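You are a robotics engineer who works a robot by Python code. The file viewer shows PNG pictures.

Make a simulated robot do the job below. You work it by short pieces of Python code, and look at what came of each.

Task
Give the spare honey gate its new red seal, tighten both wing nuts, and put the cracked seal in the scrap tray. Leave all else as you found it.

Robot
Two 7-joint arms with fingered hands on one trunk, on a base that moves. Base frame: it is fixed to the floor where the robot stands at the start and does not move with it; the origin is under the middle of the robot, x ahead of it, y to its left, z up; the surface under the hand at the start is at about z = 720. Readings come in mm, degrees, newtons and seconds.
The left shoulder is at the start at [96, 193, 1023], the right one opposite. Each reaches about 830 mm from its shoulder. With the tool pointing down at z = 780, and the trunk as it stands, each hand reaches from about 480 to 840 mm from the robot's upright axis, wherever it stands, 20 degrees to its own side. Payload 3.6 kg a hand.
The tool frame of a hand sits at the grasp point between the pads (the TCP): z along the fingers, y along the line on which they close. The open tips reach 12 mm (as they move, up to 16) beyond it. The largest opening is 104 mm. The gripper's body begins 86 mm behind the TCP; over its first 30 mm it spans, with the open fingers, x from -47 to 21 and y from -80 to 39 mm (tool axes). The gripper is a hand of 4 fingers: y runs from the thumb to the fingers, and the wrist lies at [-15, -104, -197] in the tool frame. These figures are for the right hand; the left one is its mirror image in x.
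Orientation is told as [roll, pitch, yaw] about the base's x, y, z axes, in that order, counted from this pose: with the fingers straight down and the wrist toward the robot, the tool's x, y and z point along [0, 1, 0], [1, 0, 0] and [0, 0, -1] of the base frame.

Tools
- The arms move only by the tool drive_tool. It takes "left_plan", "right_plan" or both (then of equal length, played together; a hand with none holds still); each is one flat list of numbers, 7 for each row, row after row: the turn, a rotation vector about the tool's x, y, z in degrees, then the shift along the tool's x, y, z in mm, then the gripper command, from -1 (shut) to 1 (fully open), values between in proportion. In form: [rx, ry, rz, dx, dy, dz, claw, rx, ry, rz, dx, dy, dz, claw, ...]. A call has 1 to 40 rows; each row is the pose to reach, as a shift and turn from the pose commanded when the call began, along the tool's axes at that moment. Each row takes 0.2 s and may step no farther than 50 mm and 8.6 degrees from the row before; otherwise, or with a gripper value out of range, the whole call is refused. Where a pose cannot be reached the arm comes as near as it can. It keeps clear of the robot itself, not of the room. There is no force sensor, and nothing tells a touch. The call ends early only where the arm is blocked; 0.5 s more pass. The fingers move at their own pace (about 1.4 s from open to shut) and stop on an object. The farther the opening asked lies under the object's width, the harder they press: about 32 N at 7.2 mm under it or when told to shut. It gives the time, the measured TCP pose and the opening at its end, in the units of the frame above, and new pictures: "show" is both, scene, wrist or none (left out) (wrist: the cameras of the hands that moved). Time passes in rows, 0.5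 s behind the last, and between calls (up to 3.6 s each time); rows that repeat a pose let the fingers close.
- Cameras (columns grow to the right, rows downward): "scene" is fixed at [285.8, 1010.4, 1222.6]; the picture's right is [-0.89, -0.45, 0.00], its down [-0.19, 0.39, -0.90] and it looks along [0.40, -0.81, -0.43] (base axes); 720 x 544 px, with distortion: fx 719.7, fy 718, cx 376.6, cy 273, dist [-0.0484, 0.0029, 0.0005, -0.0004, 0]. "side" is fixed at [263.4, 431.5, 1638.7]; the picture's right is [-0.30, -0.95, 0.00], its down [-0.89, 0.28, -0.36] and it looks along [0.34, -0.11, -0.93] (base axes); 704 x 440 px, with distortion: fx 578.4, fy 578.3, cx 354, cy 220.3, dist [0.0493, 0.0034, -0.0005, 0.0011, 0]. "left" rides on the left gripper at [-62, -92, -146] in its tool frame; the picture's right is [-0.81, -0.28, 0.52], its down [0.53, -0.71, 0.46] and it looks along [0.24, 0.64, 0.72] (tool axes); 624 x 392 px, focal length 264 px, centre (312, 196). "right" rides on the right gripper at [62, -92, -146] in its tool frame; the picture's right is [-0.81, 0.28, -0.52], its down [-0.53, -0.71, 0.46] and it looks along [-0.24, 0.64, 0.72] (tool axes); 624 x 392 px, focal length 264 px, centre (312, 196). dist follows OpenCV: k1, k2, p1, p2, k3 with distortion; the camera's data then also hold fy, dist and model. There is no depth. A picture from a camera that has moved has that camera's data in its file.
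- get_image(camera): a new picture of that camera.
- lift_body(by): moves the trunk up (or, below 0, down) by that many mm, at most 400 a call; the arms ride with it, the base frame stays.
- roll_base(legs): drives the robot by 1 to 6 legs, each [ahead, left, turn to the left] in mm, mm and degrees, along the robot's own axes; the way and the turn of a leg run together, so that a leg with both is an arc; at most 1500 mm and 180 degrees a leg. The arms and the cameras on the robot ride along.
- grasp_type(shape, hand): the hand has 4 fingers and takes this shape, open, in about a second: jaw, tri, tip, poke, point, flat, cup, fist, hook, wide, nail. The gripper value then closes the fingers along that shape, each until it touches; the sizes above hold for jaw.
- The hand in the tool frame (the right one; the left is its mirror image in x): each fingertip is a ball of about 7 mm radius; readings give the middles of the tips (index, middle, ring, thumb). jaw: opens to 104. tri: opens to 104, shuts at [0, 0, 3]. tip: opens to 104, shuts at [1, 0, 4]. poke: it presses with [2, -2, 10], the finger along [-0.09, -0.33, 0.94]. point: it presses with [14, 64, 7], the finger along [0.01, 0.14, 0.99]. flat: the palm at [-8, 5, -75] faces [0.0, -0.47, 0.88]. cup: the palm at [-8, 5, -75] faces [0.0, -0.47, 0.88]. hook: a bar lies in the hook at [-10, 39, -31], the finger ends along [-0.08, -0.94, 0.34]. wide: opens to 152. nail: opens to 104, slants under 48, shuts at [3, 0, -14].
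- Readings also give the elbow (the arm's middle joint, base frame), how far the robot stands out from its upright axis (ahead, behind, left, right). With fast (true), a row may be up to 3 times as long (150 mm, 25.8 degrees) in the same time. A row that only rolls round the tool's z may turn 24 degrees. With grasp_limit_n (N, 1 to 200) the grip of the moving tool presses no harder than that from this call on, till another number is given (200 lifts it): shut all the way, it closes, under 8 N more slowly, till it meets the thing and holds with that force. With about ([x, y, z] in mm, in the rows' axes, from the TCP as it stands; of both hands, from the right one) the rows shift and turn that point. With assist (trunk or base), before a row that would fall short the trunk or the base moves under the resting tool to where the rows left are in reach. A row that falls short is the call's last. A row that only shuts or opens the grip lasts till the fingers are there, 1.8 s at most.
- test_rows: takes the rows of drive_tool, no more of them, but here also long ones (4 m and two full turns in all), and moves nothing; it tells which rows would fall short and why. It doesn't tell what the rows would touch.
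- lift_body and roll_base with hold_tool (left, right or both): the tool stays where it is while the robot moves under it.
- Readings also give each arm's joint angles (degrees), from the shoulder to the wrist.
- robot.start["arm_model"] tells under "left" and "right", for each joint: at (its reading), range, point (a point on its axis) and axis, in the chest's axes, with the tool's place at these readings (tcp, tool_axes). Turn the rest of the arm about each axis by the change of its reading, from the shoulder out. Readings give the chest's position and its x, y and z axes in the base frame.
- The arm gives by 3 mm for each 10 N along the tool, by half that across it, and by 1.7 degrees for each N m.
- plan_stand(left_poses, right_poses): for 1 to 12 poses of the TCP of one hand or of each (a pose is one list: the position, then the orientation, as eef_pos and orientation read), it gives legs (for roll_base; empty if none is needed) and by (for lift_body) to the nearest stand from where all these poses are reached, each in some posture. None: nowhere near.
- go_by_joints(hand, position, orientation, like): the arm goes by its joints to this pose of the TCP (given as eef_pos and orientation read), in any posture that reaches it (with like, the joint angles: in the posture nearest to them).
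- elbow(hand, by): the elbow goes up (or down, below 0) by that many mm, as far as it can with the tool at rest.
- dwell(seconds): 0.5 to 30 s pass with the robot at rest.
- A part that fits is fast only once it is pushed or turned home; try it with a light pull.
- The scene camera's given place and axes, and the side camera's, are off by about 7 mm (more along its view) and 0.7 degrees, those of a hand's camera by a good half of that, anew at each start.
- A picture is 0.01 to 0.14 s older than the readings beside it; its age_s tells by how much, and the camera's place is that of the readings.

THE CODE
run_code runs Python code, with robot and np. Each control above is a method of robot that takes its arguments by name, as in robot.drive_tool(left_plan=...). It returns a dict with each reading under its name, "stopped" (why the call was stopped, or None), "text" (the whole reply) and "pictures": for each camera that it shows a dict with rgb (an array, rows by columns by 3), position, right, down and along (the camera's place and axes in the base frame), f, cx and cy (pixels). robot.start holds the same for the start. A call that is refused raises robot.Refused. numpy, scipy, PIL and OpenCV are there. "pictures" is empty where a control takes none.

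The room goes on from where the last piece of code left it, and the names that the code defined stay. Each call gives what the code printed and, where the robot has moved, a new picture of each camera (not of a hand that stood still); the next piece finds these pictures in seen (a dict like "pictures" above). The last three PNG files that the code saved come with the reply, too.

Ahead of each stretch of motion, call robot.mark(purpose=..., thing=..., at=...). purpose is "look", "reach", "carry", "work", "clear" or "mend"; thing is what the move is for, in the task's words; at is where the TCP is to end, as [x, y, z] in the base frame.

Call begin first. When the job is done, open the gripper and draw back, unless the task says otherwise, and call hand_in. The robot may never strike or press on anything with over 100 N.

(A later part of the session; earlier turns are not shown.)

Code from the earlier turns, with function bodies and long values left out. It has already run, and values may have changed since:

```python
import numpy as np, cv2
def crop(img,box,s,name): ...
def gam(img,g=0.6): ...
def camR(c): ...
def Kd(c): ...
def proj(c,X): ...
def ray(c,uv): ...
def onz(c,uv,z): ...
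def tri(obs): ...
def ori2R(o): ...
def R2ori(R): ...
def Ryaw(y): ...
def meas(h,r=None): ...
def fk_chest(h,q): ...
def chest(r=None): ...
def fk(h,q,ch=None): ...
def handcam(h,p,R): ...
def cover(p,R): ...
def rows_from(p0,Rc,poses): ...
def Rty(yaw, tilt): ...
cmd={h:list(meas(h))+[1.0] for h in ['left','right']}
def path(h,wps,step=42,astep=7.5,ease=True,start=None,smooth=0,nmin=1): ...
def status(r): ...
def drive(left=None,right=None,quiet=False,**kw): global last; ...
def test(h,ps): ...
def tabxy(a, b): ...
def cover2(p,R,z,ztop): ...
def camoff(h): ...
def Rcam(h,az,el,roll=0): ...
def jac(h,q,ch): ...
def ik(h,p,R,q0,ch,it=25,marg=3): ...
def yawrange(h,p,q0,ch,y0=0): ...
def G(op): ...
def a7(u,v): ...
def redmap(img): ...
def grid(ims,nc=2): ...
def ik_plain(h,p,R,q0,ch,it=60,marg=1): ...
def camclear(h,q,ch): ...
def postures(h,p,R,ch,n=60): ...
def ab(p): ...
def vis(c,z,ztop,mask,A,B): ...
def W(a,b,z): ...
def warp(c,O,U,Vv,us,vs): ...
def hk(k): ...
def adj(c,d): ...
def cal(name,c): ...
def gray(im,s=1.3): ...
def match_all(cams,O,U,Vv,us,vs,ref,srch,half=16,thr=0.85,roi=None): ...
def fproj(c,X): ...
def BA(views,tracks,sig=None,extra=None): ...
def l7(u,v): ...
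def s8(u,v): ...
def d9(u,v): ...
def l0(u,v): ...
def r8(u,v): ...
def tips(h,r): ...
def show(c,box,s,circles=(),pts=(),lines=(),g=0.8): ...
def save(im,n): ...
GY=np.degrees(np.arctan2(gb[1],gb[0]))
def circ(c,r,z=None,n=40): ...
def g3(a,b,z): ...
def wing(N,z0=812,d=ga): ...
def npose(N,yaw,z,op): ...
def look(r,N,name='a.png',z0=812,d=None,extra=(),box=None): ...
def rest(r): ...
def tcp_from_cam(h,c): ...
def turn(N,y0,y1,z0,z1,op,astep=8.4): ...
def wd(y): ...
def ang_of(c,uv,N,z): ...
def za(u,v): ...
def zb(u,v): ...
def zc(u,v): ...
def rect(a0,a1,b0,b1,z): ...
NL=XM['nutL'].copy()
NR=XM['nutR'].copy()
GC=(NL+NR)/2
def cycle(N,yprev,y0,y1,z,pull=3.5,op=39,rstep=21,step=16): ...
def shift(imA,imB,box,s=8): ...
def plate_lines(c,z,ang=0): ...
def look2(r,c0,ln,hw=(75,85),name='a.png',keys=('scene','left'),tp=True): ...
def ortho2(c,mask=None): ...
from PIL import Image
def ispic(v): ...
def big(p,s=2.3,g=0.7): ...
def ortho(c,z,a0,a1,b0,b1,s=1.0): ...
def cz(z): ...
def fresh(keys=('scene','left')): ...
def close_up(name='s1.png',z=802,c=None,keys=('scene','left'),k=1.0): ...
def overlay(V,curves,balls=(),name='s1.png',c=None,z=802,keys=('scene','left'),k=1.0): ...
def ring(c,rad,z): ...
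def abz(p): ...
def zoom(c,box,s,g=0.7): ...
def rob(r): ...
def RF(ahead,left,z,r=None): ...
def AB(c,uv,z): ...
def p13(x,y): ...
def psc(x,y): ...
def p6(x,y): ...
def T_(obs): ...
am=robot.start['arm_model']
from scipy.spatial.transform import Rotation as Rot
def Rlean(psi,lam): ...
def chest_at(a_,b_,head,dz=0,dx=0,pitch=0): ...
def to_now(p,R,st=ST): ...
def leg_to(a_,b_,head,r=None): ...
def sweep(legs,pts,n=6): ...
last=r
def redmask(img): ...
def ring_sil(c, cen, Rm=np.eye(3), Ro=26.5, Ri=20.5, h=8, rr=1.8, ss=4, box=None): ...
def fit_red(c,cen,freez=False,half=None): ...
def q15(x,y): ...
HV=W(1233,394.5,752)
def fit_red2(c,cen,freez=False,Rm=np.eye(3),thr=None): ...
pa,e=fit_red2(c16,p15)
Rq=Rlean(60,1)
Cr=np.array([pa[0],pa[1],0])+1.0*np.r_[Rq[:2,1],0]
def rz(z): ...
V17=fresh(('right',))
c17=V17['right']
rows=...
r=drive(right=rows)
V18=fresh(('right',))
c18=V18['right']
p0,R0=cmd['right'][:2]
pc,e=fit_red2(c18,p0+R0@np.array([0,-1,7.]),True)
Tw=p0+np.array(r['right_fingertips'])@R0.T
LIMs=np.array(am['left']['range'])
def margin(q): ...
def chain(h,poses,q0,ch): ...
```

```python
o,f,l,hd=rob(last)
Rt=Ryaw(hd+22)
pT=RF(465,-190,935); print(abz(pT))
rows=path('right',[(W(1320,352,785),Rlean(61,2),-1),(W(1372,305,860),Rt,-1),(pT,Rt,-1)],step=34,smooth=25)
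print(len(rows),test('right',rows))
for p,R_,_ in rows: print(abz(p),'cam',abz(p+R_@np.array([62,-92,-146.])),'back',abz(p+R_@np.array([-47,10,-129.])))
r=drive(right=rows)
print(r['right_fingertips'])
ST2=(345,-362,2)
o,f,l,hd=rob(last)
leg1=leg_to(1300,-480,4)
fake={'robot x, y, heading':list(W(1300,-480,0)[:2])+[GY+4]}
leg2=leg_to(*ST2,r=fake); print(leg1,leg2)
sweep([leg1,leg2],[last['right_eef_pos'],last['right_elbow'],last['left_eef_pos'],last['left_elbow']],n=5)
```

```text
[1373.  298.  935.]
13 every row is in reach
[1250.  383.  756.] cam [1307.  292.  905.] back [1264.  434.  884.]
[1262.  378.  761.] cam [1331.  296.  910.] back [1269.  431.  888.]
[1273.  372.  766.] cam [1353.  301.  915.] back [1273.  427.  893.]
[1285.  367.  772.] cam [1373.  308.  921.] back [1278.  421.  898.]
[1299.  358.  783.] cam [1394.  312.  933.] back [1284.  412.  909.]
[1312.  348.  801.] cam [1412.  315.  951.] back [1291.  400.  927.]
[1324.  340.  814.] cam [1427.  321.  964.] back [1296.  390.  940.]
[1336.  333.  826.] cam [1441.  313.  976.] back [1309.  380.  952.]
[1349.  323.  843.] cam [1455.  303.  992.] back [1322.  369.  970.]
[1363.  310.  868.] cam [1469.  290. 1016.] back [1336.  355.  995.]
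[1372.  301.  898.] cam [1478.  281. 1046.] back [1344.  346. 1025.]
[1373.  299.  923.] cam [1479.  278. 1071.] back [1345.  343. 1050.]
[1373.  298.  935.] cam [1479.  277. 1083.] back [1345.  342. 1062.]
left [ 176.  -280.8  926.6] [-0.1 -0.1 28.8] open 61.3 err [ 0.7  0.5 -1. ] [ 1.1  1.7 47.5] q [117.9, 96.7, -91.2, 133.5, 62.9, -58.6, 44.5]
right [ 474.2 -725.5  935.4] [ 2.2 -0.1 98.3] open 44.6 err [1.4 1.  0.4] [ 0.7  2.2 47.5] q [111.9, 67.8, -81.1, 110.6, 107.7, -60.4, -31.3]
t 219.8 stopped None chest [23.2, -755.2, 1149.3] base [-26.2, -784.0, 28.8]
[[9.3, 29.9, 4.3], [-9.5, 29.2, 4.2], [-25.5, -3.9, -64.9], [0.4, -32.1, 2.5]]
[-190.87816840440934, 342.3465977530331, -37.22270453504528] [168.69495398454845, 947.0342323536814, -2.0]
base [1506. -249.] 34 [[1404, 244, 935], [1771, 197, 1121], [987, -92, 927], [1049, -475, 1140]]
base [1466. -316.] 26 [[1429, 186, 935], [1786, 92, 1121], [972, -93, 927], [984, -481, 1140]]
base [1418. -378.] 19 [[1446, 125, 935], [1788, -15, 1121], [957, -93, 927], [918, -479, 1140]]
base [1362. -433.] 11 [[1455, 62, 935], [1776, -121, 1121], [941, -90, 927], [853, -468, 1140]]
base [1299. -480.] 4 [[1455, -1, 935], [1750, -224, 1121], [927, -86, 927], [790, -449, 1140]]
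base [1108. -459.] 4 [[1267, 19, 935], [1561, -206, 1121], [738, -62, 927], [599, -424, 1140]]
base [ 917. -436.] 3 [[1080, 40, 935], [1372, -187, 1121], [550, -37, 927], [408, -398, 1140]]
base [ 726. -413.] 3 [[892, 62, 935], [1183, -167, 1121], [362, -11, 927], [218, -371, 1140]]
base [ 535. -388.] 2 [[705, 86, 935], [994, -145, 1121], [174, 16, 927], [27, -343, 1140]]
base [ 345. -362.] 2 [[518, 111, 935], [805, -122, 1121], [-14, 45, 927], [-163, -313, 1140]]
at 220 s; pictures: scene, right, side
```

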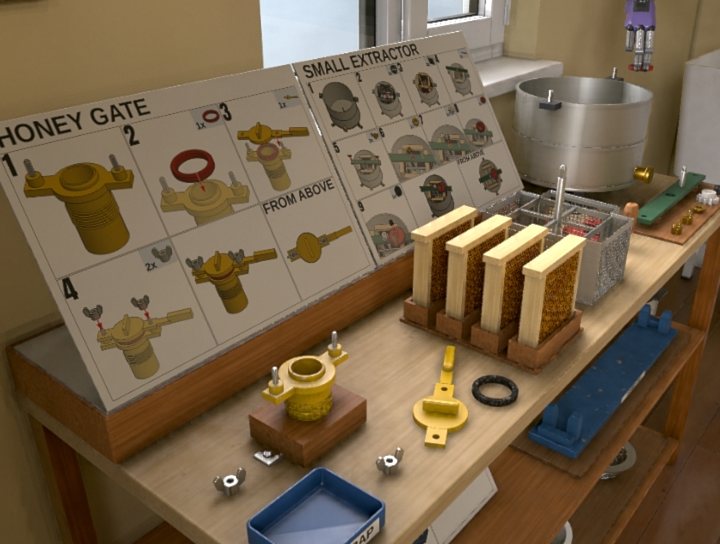

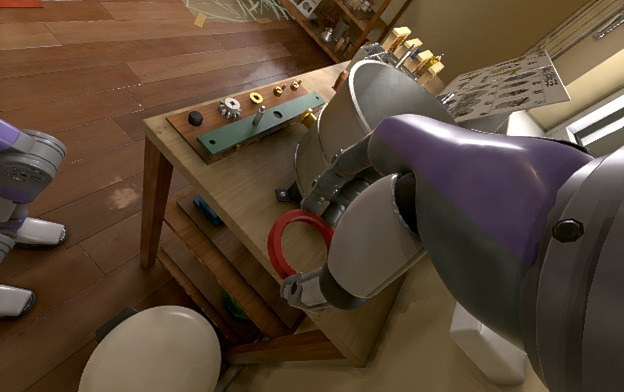

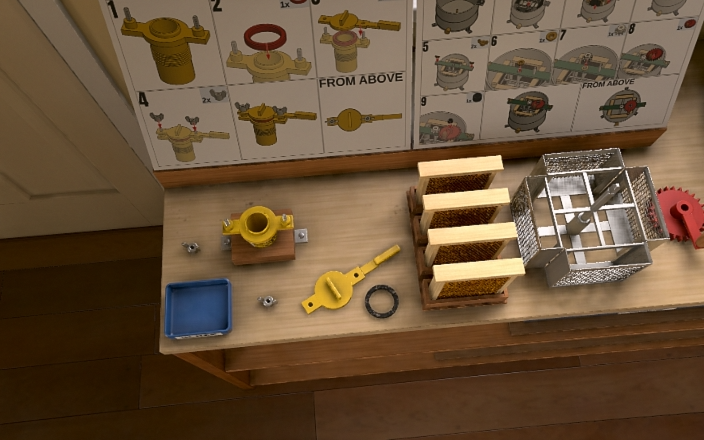

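```python
R0=np.array([[0,1,0],[1,0,0],[0,0,-1.]])
print(R2ori(Ryaw(30)), R2ori(cmd['right'][1]), R2ori(cmd['left'][1]), R2ori(ori2R([3,4,5])))
import types
used=set()
for n_,o_ in list(globals().items()):
    if isinstance(o_,types.FunctionType):
        def walk(co):
            for x in co.co_names: 
                if x in globals() and not callable(globals()[x]) and not isinstance(globals()[x],types.ModuleType): used.add((x,n_))
            for c_ in co.co_consts:
                if isinstance(c_,types.CodeType): walk(c_)
        walk(o_.__code__)
byv={}
for x,n_ in used: byv.setdefault(x,[]).append(n_)
for x in sorted(byv): print(x, byv[x][:6], str(globals()[x])[:70].replace('\n',' '))
V19=fresh(('right',)); c19=V19['right']
Image.fromarray(np.hstack([gam(c18['rgb'],0.6)[195:310,250:350],gam(c19['rgb'],0.6)[195:310,250:350]])).resize((1400,805),Image.BICUBIC).save('s1.png')
```

```text
[ 0.  0. 30.] [ 2.  -0.  98.4] [-0.1 -0.1 28.9] [3. 4. 5.]
AM ['jac', 'fk_chest'] {'left': {'at': [5.86, 67.32, 76.99, 120.84, 86.64, -100.7, 8.8], 'ran
AXS ['jac'] {'left': [array([ 0., -1.,  0.]), array([1. , 0. , 0.1]), array([-0. ,
CAL ['BA', 'cal'] {'scene': array([ 0.8, -0.4,  0.1,  9. ,  0.4, -0.5]), 'side': array([
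Cg ['cz'] [619.2 478.5   0. ]
Cr ['rz'] [ 602.3 -605.2    0. ]
GC ['g3', 'close_up', 'overlay'] [618.2 478.8 824. ]
GY ['leg_to', 'cycle', 'to_now', 'chest_at', 'turn', 'sweep'] -12.422704535045282
KS ['jac'] {'left': [array([[ 0., -0., -1.],        [ 0.,  0., -0.],        [ 1.,
LIM ['postures', 'ik_plain', 'ik'] {'left': array([[ -66.,  170.],        [ -23.,  147.],        [-147., 
LIMs ['margin'] [[ -66.  170.]  [ -23.  147.]  [-147.  147.]  [   2.  144.]  [-164.  1
LOG ['drive'] [{'stopped': None, 'text': "time_s: 3.2\nleft_eef_pos: [353.8, 462.1, 
P ['handcam', 'camoff'] {'scene': {'position': array([ 285.8, 1010.4, 1222.6]), 'right': array
PTS ['jac'] {'left': [array([ 20. , 124.6,   0. ]), array([ 20. , 192.6,   0. ]), 
PV ['BA'] {'L0': array([-0. , -0. ,  0. ,  0.3, -0.2, -0.1]), 'L2': array([-0. ,
R0 ['ori2R', 'R2ori'] [[ 0.  1.  0.]  [ 1.  0.  0.]  [ 0.  0. -1.]]
T ['warp', 'chest', 'path', 'handcam', 'ring_sil', 'rows_from'] [[648.2 462.9 803.1]  [652.9 480.  803. ]  [616.4 505.4 862.7]  [584.1
TA ['jac'] {'left': array([[ 0. ,  0.8,  0.6],        [ 1. , -0. , -0. ],        
cmd ['path', 'test', 'drive', 'status'] {'left': [array([ 175.3, -281.3,  927.6]), array([[-0.5,  0.9,  0. ], 
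ea ['ortho2', 'W'] [-0.2 -1.   0. ]
eb ['ortho2', 'W'] [ 1.  -0.2  0. ]
ez ['plate_lines', 'wing', 'W'] [0. 0. 1.]
ga ['look', 'wd', 'g3', 'ang_of'] [-0.2 -1.   0. ]
gb ['g3', 'ang_of'] [ 1.  -0.2  0. ]
gc ['npose'] [0. 0. 0.]
last ['sweep', 'meas', 'leg_to', 'to_now', 'chest', 'RF'] {'stopped': None, 'text': "time_s: 219.8\nleft_eef_pos: [176.0, -280.8
maskL ['match_all', 'cover2'] [[0 0 0 ... 0 0 0]  [0 0 0 ... 0 0 0]  [0 0 0 ... 0 0 0]  ...  [1 1 1 
maskR ['match_all', 'cover'] [[0 0 0 ... 0 0 0]  [0 0 0 ... 0 0 0]  [0 0 0 ... 0 0 0]  ...  [0 0 0 
r_ ['fit_red2', 'BA', 'sweep', 'ik', 'ik_plain', 'fit_red'] {'stopped': None, 'text': "time_s: 173.0\nleft_eef_pos: [617.7, 479.0,
robot ['rest', 'drive', 'fresh', 'test', 'handcam', 'camoff'] <__main__.Robot object at 0x7fddfcbb4980>
seen ['look'] {'scene': {'position': array([ 285.8, 1010.4, 1222.6]), 'right': array
x ['fit_red2', 'minimize', 'fit_red'] x
at 220 s; pictures: s1.png
```

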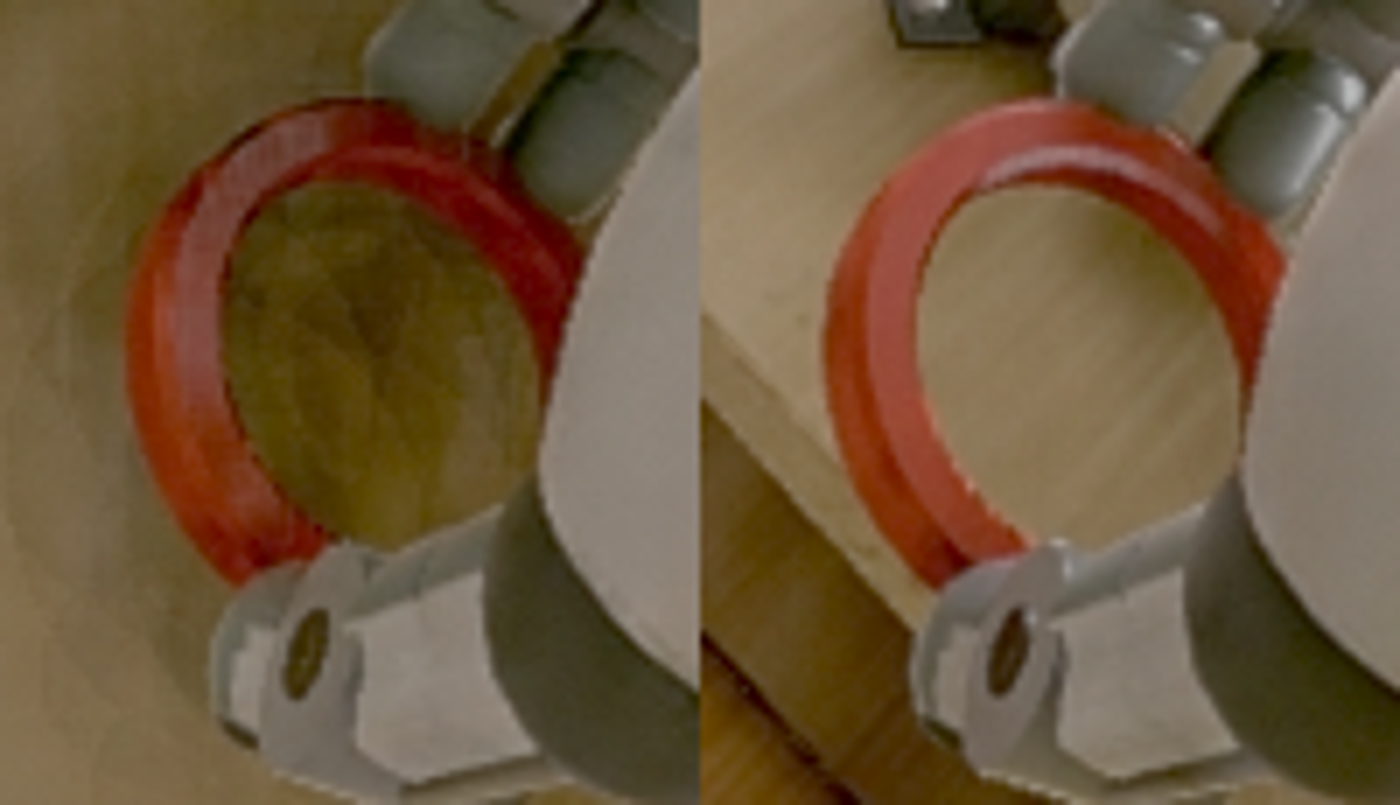

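```python
r=robot.roll_base(legs=[leg1,leg2]); last=r
for h in ('left','right'): cmd[h][:2]=meas(h)
print(r['text']); print(abz(rob(r)[0]), rob(r)[3]-GY, abz(cmd['right'][0]), abz(cmd['left'][0]))
V20=fresh(('right','scene','side','left')); c20=V20['right']
Image.fromarray(np.hstack([gam(c19['rgb'],0.6)[195:310,250:350],gam(c20['rgb'],0.6)[195:310,250:350]])).resize((1400,805),Image.BICUBIC).save('s1.png')
```

```text
time_s: 231.9
left_eef_pos: [526.5, 705.6, 928.6]
left_orientation: [-0.1, -0.1, -10.9]
left_opening: 61.3
left_shape: tri
left_fingertips: [[-8.3, 37.1, 4.2], [8.8, 36.2, 4.4], [25.3, -6.6, -54.8], [0.0, -39.1, 2.4]]
left_joint angles: [117.9, 96.7, -91.2, 133.5, 62.9, -58.6, 44.5]
left_elbow: [211.4, 934.3, 1136.6]
right_eef_pos: [471.3, 174.8, 935.8]
right_orientation: [2.1, -0.1, 58.6]
right_opening: 45.3
right_shape: tri
right_fingertips: [[9.3, 29.9, 4.3], [-9.7, 27.8, 3.5], [-25.5, -3.9, -64.9], [1.5, -34.0, 3.3]]
right_joint angles: [111.9, 67.8, -81.2, 110.6, 107.7, -60.4, -31.4]
right_elbow: [178.3, -50.9, 1125.5]
trunk travel left (down, up): [-372.0, 164.0]
robot x, y, heading: [49.4, 450.5, -10.7]
stands out: [523.0, 267.0, 571.0, 539.0]
chest position: [106.7, 438.2, 1149.7]
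chest axes: [[0.8485, -0.1629, -0.5035], [0.1887, 0.982, 0.0003], [0.4944, -0.0953, 0.864]]
[ 316. -370.    0.] 1.722704535045283 [494. 101. 936.] [-36.  41. 929.]
at 232 s; pictures: scene, right, left, side, s1.png
```

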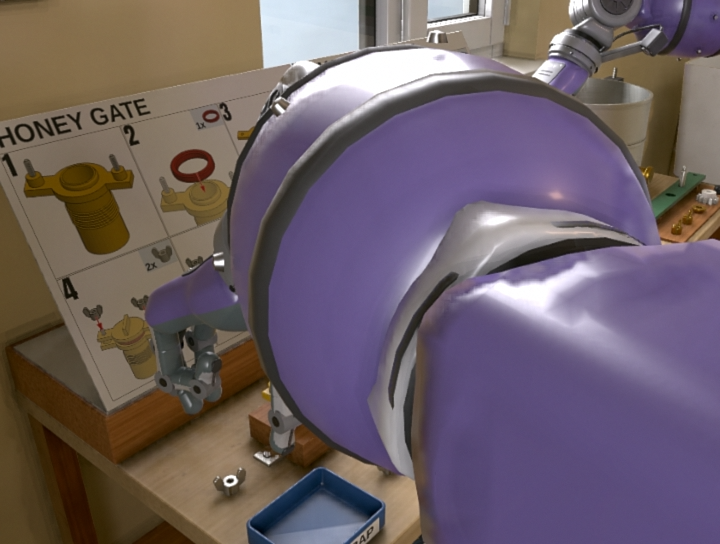

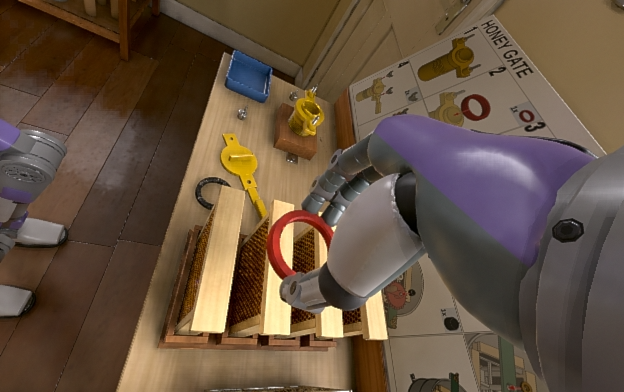

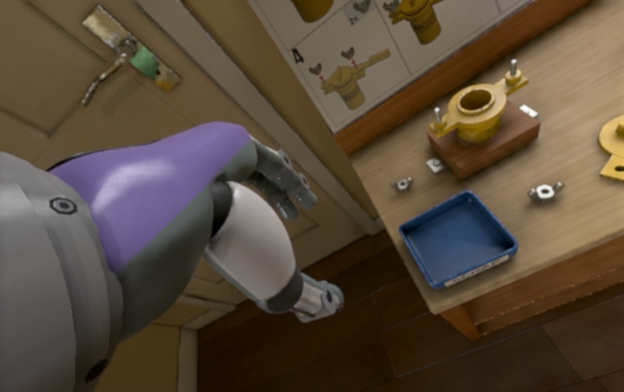

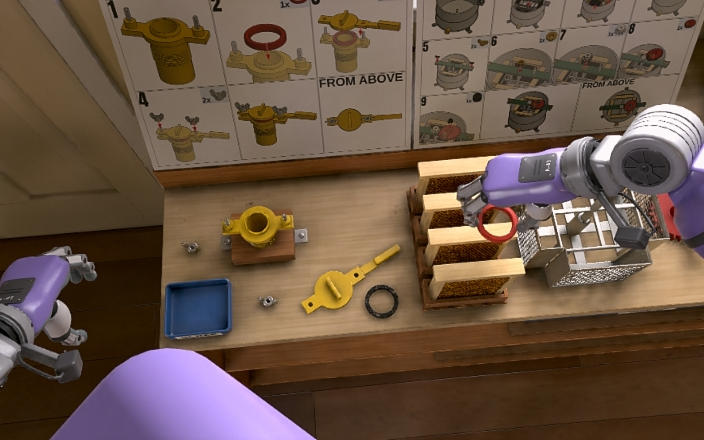

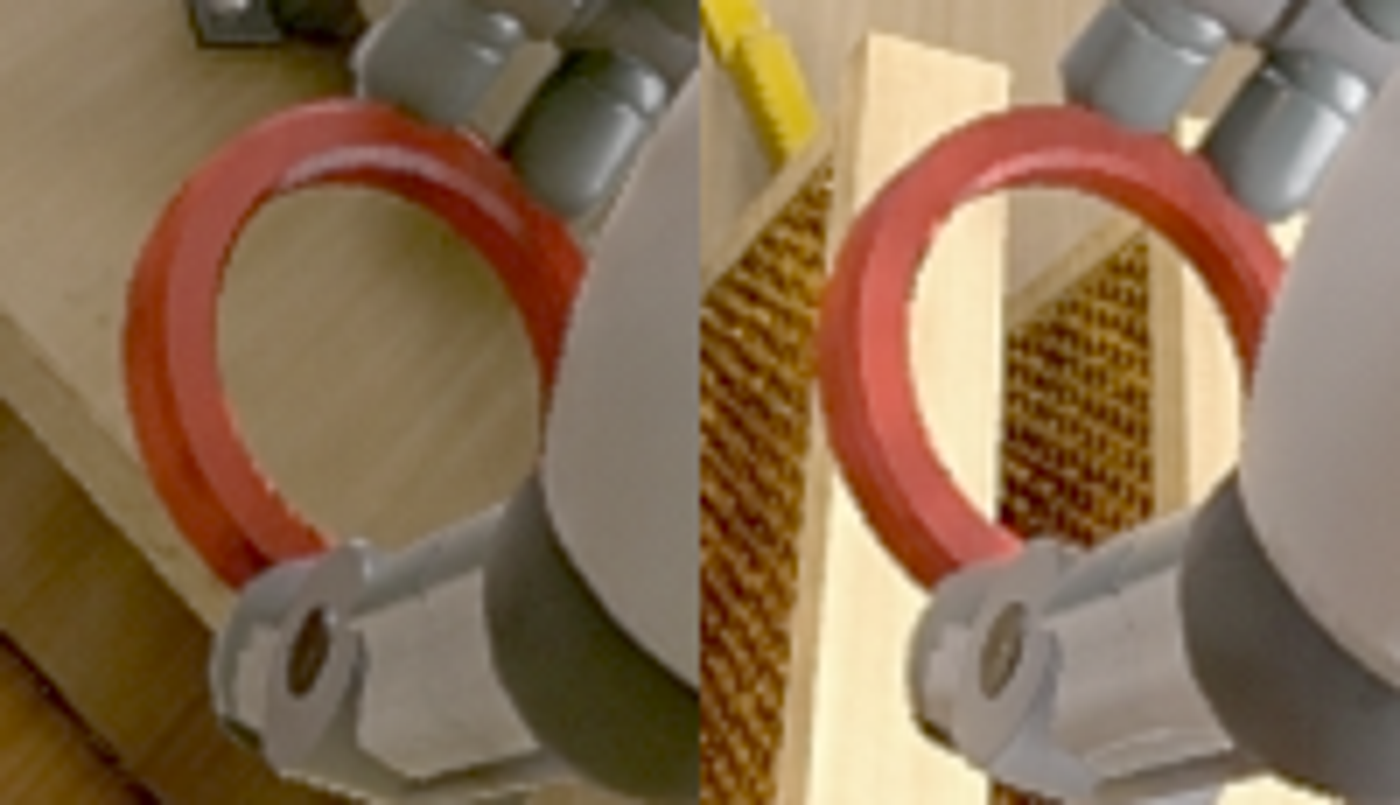

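```python
RP=Rlean(30,1)
Cp=np.array([GC[0],GC[1],0.])-np.r_[(RP@np.array([0.3,-1.6,6.]))[:2],0]
def pz(z): return Cp+np.array([0,0,z])
robot.mark(purpose='carry',thing='new red seal',at=pz(808).round(1).tolist())
rows=path('right',[(W(330,135,915),Rlean(50,1),-1),(pz(858),RP,-1),(pz(820),RP,-1)],step=38,smooth=22)
print(len(rows),test('right',rows))
for p,R_,_ in rows: print(abz(p),end=' ')
if test('right',rows).startswith('every'):
    r=drive(right=rows)
    print(r['right_fingertips'])
    V21=fresh(('right','side','left'))
    gate=[(ring(GC,19,802.5),'blue'),(ring(GC,30,798),'cyan'),(ring(NL,3,822),'lime'),(ring(NR,3,822),'lime')]
    overlay(V21,gate,keys=('right','left'),z=808,k=1.0)
```

```text
12 every row is in reach
[476. 105. 934.] [440. 112. 929.] [405. 119. 924.] [370. 128. 917.] [337. 136. 908.] [304. 144. 897.] [270. 152. 890.] [236. 161. 879.] [205. 170. 867.] [175. 178. 852.] [165. 181. 832.] [165. 181. 820.] left [526.9 705.9 928.3] [ -0.1  -0.1 -10.9] open 61.3 err [ 0.4  0.3 -0.3] [0. 0. 0.] q [117.9, 96.7, -91.2, 133.5, 62.8, -58.5, 44.6]
right [616.8 479.8 821.1] [ 0.7  0.  17.8] open 8.7 err [-3.   1.   1.1] [-0.3 -0.1  0.2] q [104.9, 7.0, -92.4, 82.7, 44.9, -60.5, 58.2]
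t 234.8 stopped None chest [107.0, 438.5, 1150.1] base [49.5, 450.6, -10.7]
[[8.1, 9.5, 3.2], [-9.7, 8.9, 3.9], [-24.6, -7.4, -55.6], [0.5, -12.9, 3.3]]
at 235 s; pictures: scene, right, side, s1.png
```

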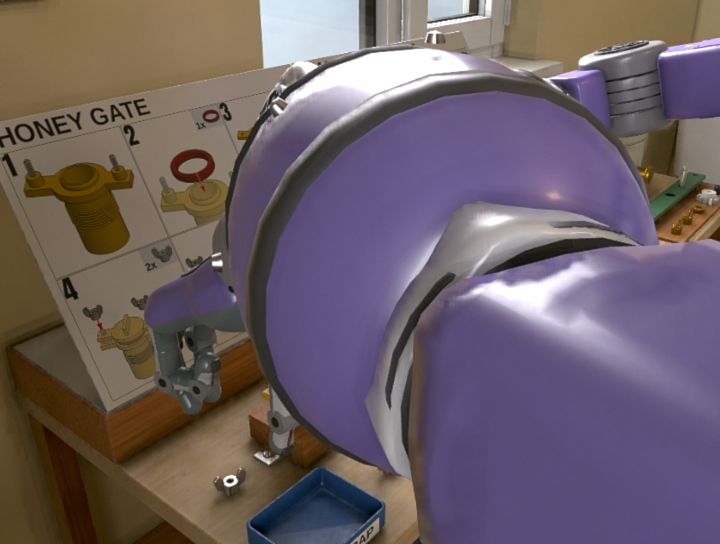

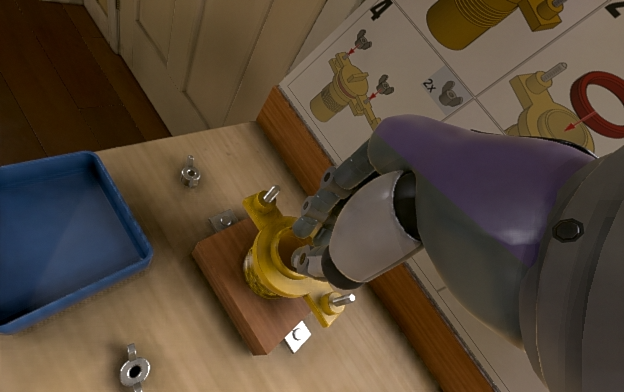

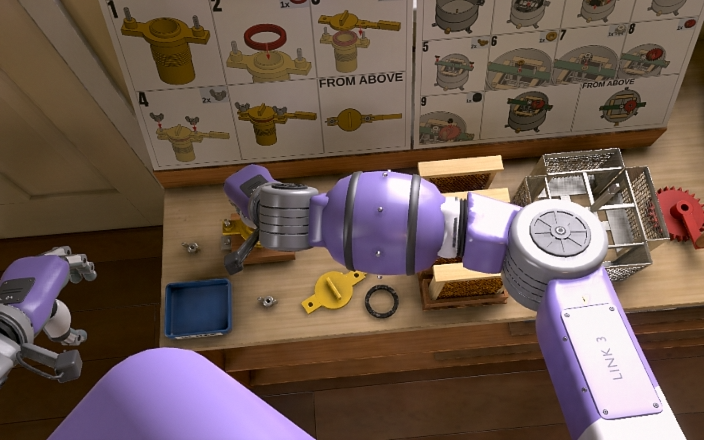

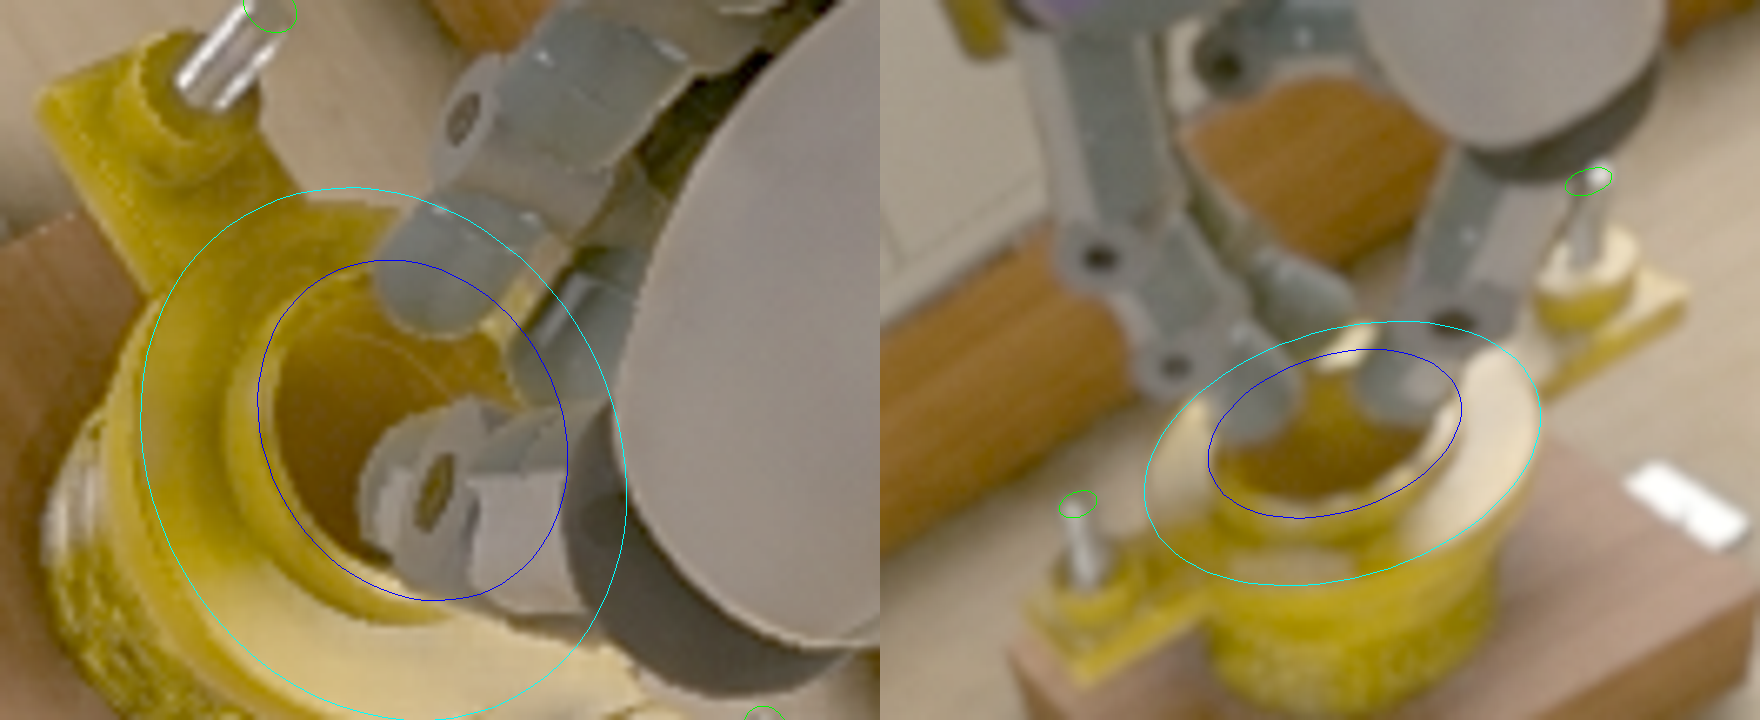

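```python
V22=fresh(('right','side','left','scene'))
big(V22['left'],g=0.6).save('s1.png'); big(V22['right'],g=0.6).save('s2.png'); zoom(V22['side'],(140,130,620,440),3,0.6).save('s3.png')
```

```text
at 235 s; pictures: s1.png, s2.png, s3.png
```

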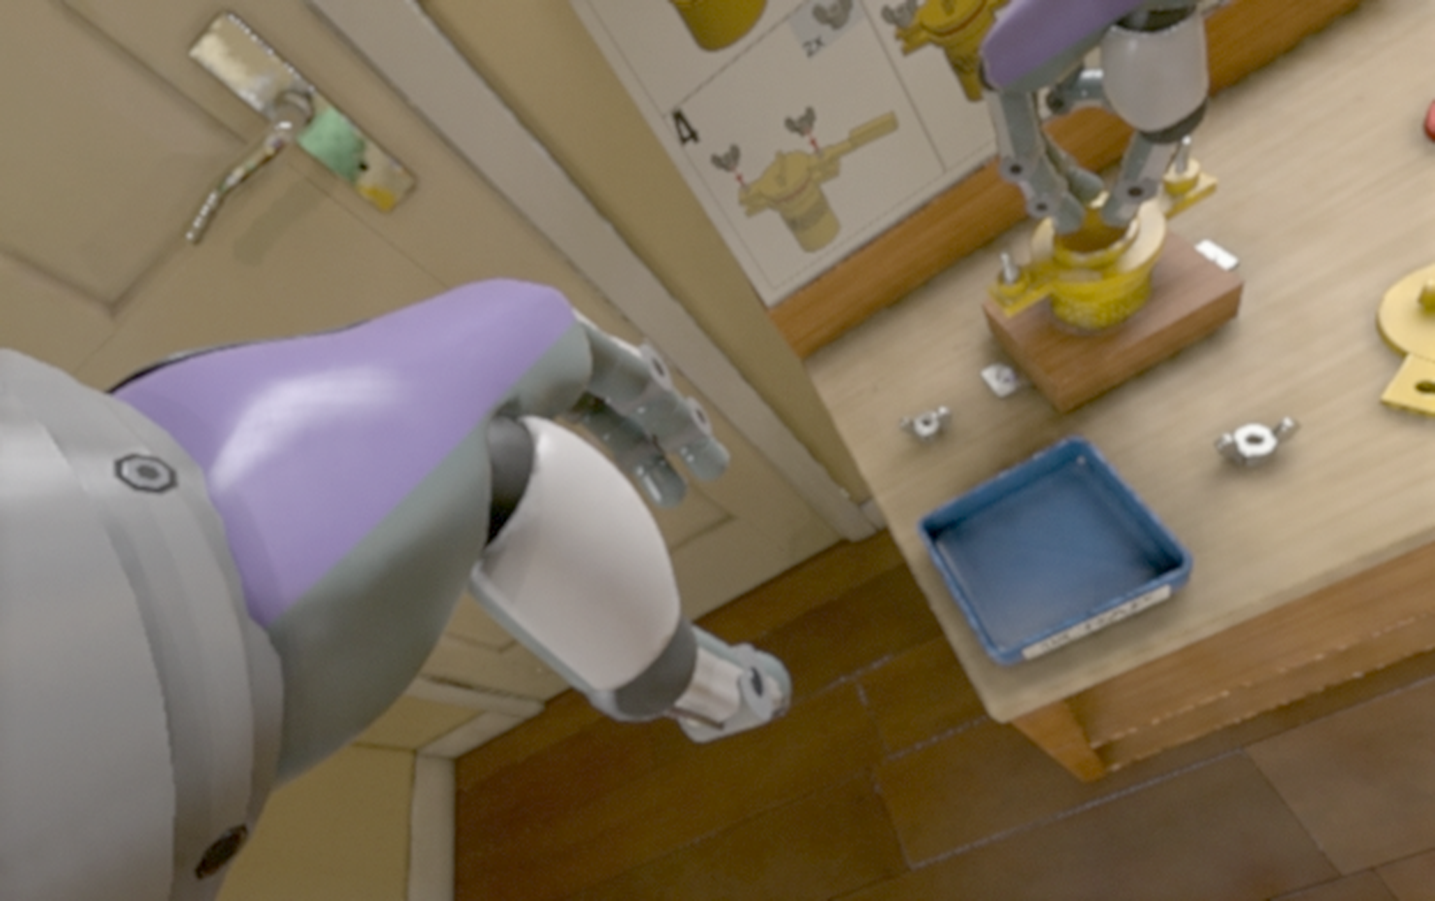

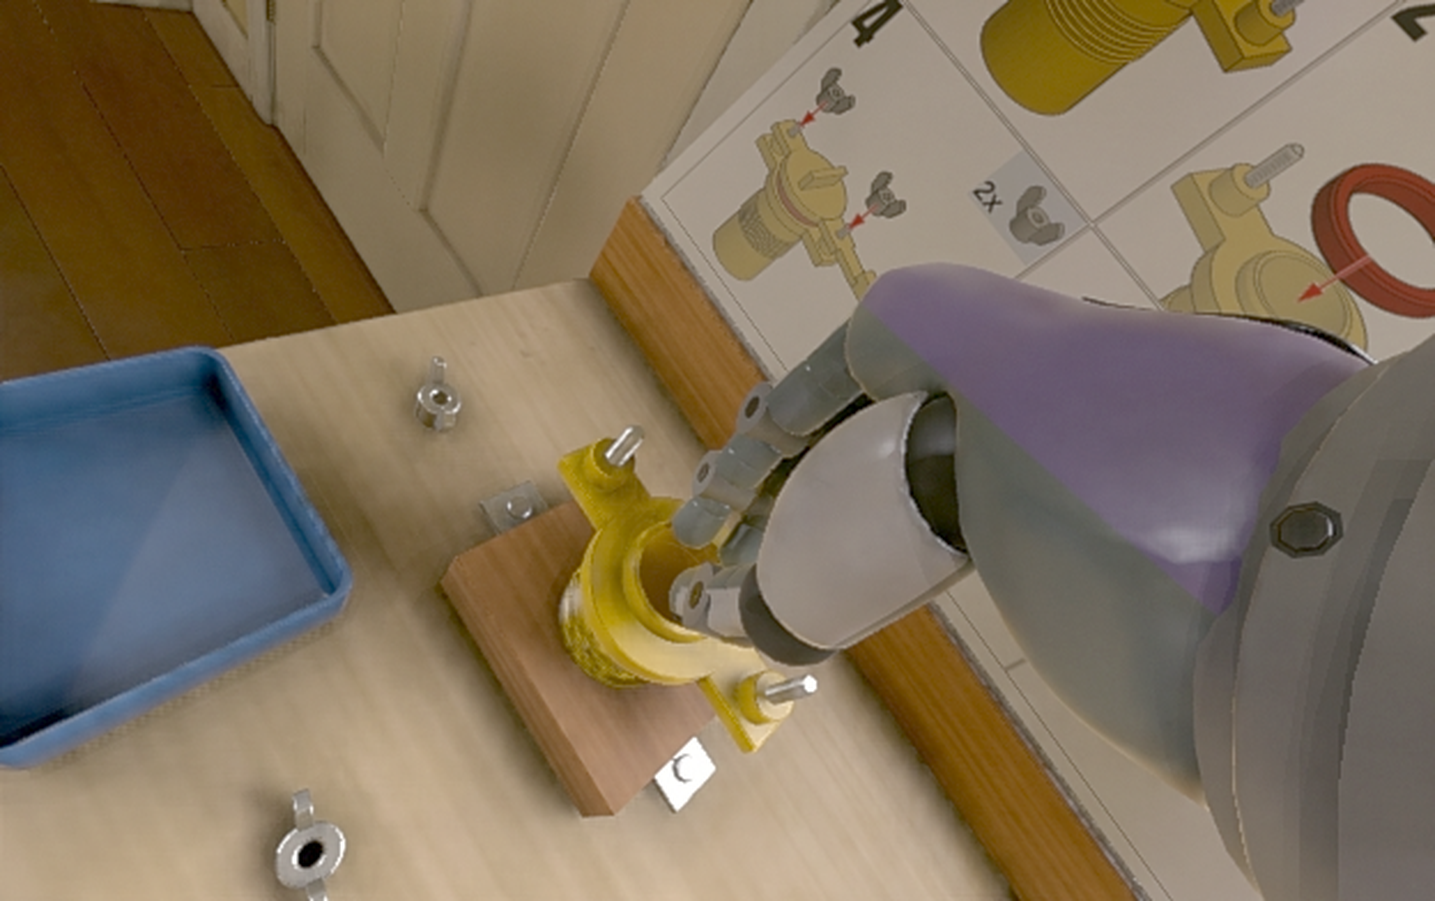

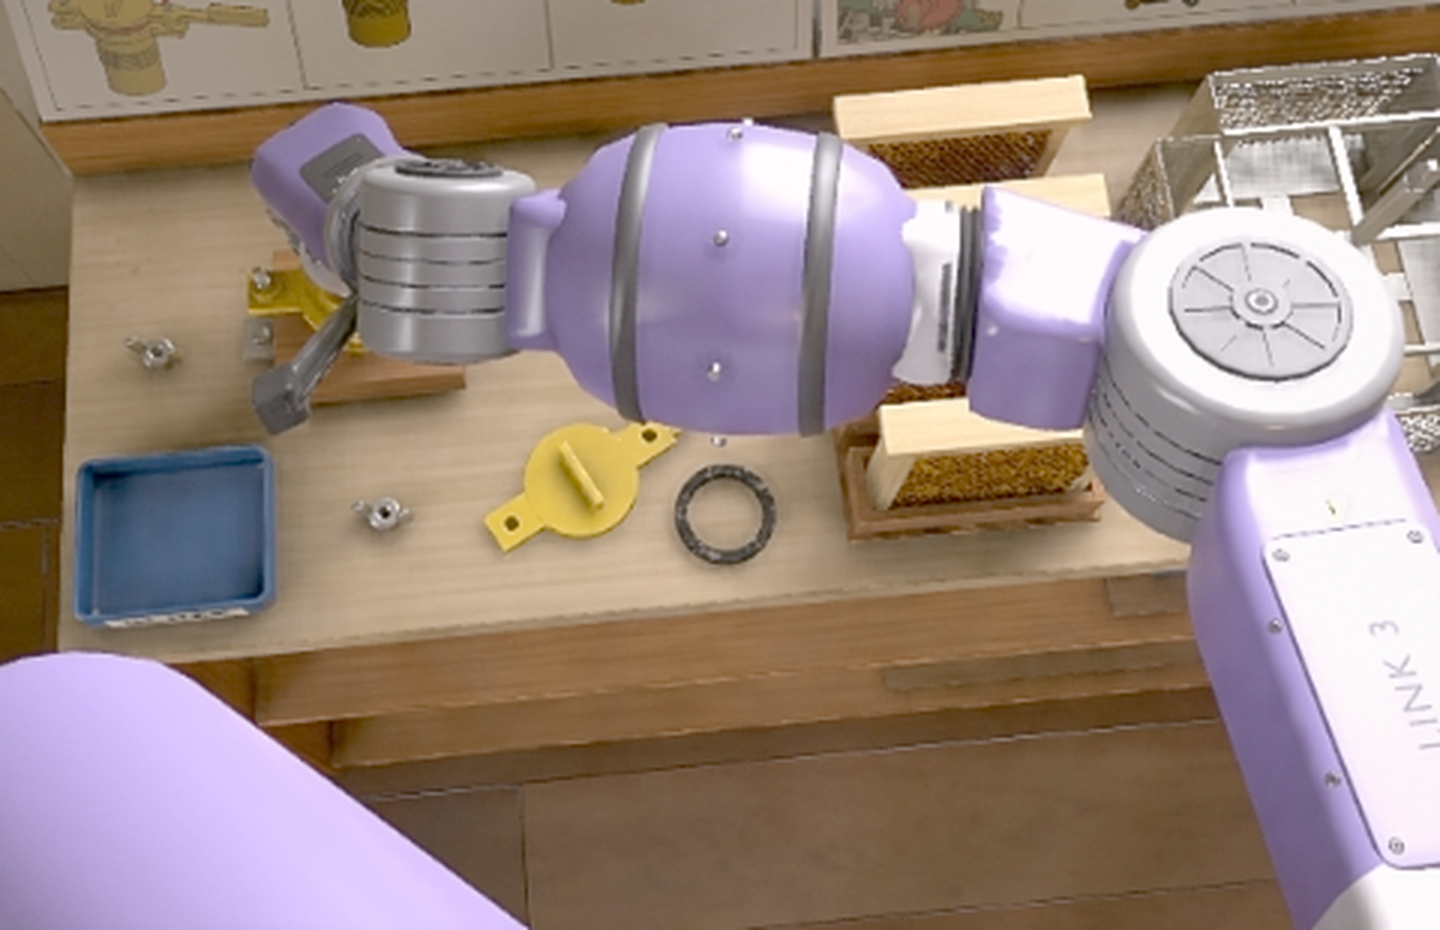

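```python
o,f,l,hd=rob(last)
pk=RF(400,-350,950); print(abz(pk))
robot.mark(purpose='mend',thing='new red seal',at=pk.round().tolist())
rows=path('right',[(pz(865),RP,G(30)),(W(400,120,935),Ryaw(GY+20),G(60)),(pk,Ryaw(hd+5),G(80))],step=47,smooth=30)
print(len(rows),test('right',rows))
r=drive(right=rows)
V23=fresh(('side','left','right'))
zoom(V23['side'],(280,180,460,330),7,0.7).save('s1.png')
```

```text
[653.  41. 950.]
14 every row is in reach
left [527.  706.  928.3] [ -0.1  -0.1 -10.9] open 61.3 err [ 0.5  0.4 -0.3] [0. 0. 0.] q [118.1, 96.7, -91.0, 133.5, 63.1, -58.8, 44.4]
right [377.2  31.  948.9] [-0.1 -0.1 -5.7] open 82.9 err [-0.4 -1.4 -1.1] [-0.1 -0.1 -0. ] q [111.1, 102.1, -79.9, 134.5, 72.8, -57.1, 33.2]
t 238.2 stopped None chest [106.1, 439.2, 1147.9] base [49.5, 450.6, -10.7]
at 238 s; pictures: scene, right, side, s1.png
```

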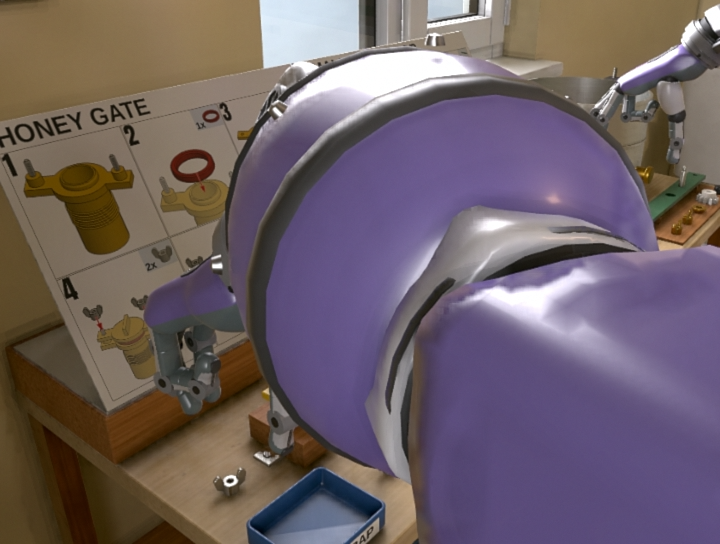

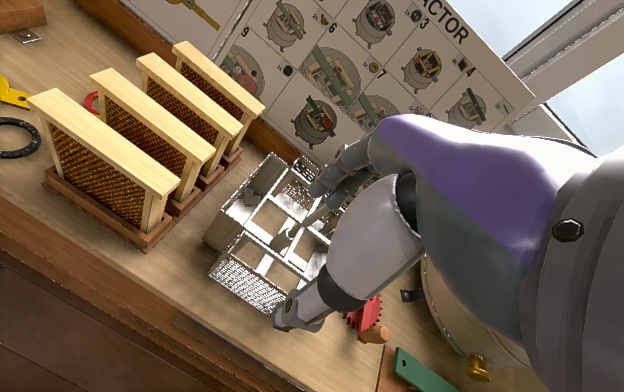

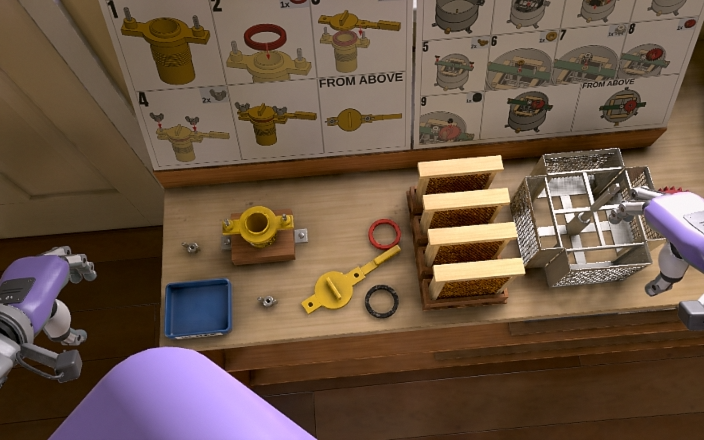

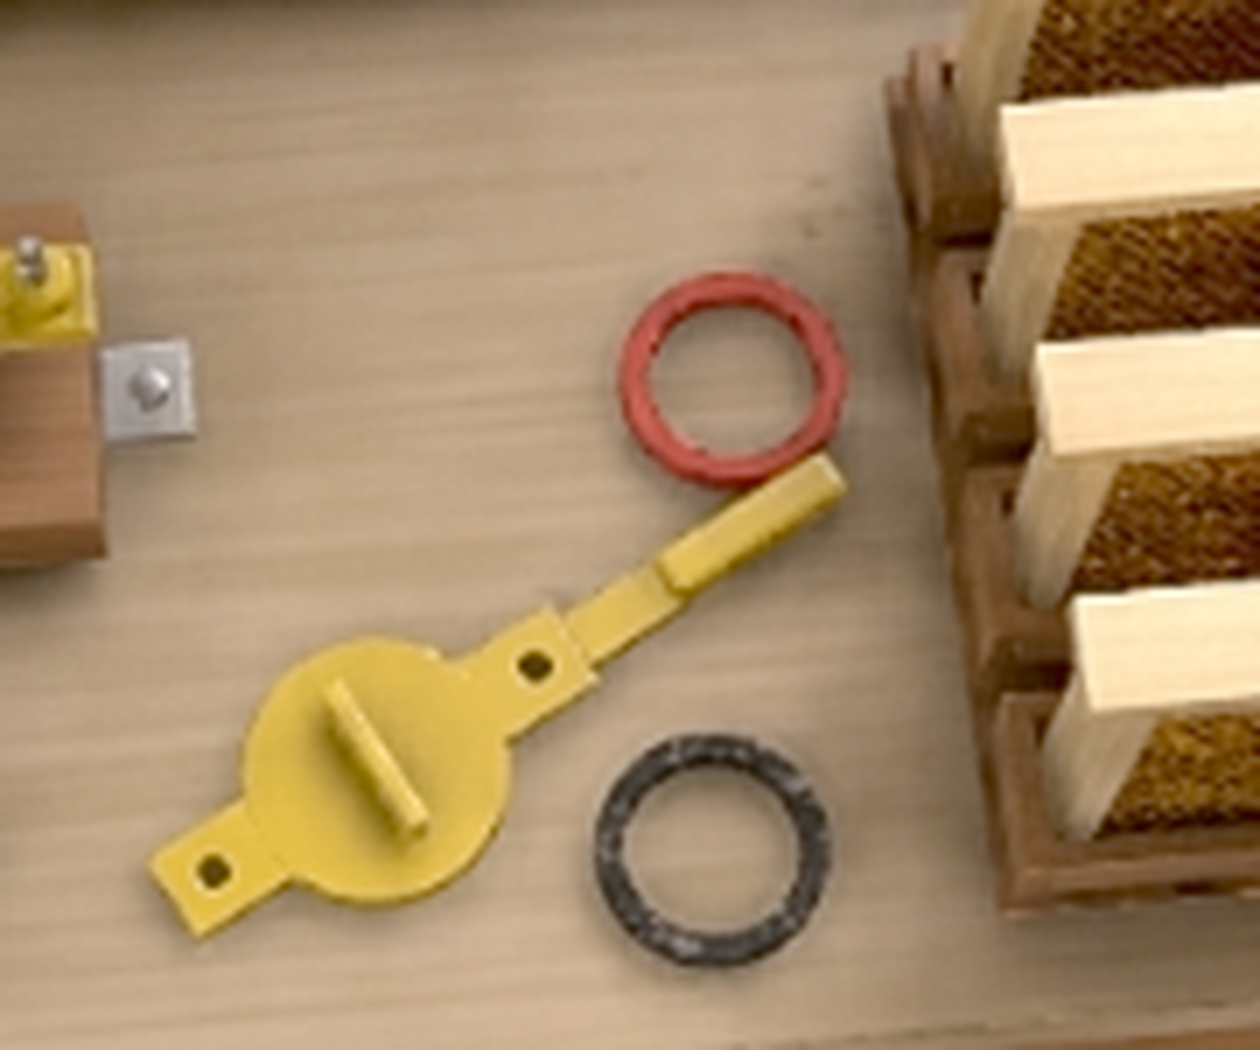

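```python
cd=V23['side']
def qs(x,y): return np.array([280+(x+0.5)/7-0.5,180+(y+0.5)/7-0.5])
g0=np.array(onz(cd,qs(733,379),727.5)).ravel()
pr,e=fit_red(cd,g0); print('red',np.round(ab(g0),1),np.round(ab(pr),1),e)
print('old',AB(cd,qs(713,850),727.5))
print('holes',AB(cd,qs(214,872),729.5),AB(cd,qs(535,665),729.5),'disc',AB(cd,qs(377,770),729.5))
print('handle tip corners',AB(cd,qs(820,452),737),AB(cd,qs(847,490),725))
print('rack base',AB(cd,qs(886,82),727),AB(cd,qs(1000,908),727),'box top',AB(cd,qs(935,255),752),AB(cd,qs(1003,698),752))
print('side bar foot',AB(cd,qs(1012,585),752),AB(cd,qs(980,360),752),'top bars',[AB(cd,qs(*q),865) for q in ((1002,106),(1015,210),(1037,345),(1053,452),(1072,598))])
print('gate check',AB(cd,qs(30,248),823),np.round(ab(NR),1))
print('frame top tri',T_([(cd,qs(1072,598)),(V23['right'],np.array([53.,88.]))]))
```

```text
red [366.1 168.3 727.5] [365.8 167.9 727.5] 39.656097449065726
old [348.9  55.1 727.5]
holes [235.1  60.1 729.5] [312.4 101.8 729.5] disc [273.9  80.3 729.5]
handle tip corners [383.6 145.  737. ] [390.1 138.9 725. ]
rack base [412.1 242.  727. ] [412.4  36.  727. ] box top [414.7 186.1 752. ] [416.1  78.3 752. ]
side bar foot [421.8 104.4 752. ] [421.7 159.1 752. ] top bars [array([416.7, 175. , 865. ]), array([416.2, 151.7, 865. ]), array([416.7, 121.9, 865. ]), array([416.7,  98.9, 865. ]), array([416.2,  68.2, 865. ])]
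gate check [209.7 179.  823. ] [209.3 179.2 823.9]
frame top tri (array([417.4,  69.8, 856.3]), [0.6, 1.2])
at 238 s; pictures: none, as the robot has not moved
```

```python
RL=Ryaw(GY-39)@Rot.from_euler('x',-1.0,degrees=True).as_matrix()
HVL=W(358,165,765)
rows=path('left',[(W(150,85,895),Ryaw(GY-18),G(58)),(W(325,148,825),Ryaw(GY-37),G(56)),(HVL,RL,G(56))],step=44,smooth=30)
print(len(rows),test('left',rows))
for p,R_,_ in rows: print(abz(p),end=' ')
if test('left',rows).startswith('every'):
    robot.mark(purpose='mend',thing='new red seal',at=W(365.5,167.5,733).round(1).tolist())
    r=drive(left=rows)
    print(r['left_fingertips'])
    V24=fresh(('left','scene','side')); c24=V24['left']
    pr2,e=fit_red2(c24,pr); print('left cam',np.round(ab(pr2),1),e)
    Tw=cmd['left'][0]+np.array(r['left_fingertips'])@cmd['left'][1].T
    overlay(V24,[(ring(pr,26.5,729.5),'lime'),(ring(pr,20.5,729.5),'lime')],[(Tw[i],7,'cyan') for i in (0,1,3)],c=pr,z=745,keys=('scene','left'),k=1.2)
```

```text
12 every row is in reach
[-15.  46. 925.] [ 27.  56. 917.] [ 69.  66. 909.] [108.  77. 899.] [148.  90. 886.] [185. 102. 870.] [225. 114. 858.] [264. 127. 843.] [300. 140. 826.] [334. 153. 804.] [351. 161. 778.] [358. 165. 765.] left [563.2 294.  761.2] [ -0.3  -0.7 -51.4] open 56.7 err [ 0.5  0.  -3.8] [0.  0.4 0. ] q [101.8, 22.0, -98.9, 91.9, 44.2, -45.7, 47.5]
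right [377.5  31.3 948.9] [-0.2 -0.1 -5.7] open 82.9 err [-0.1 -1.1 -1.1] [-0.2 -0.1 -0. ] q [116.4, 101.8, -84.9, 134.5, 72.2, -58.3, 33.0]
t 241.0 stopped None chest [105.6, 439.7, 1149.1] base [49.5, 450.6, -10.7]
[[-8.1, 35.3, 3.4], [8.6, 36.0, 3.7], [25.3, -6.6, -54.8], [-0.4, -35.4, 3.4]]
left cam [365.4 168.6 727.5] 106.85521197634614
at 241 s; pictures: scene, left, side, s2.png, s1.png
```

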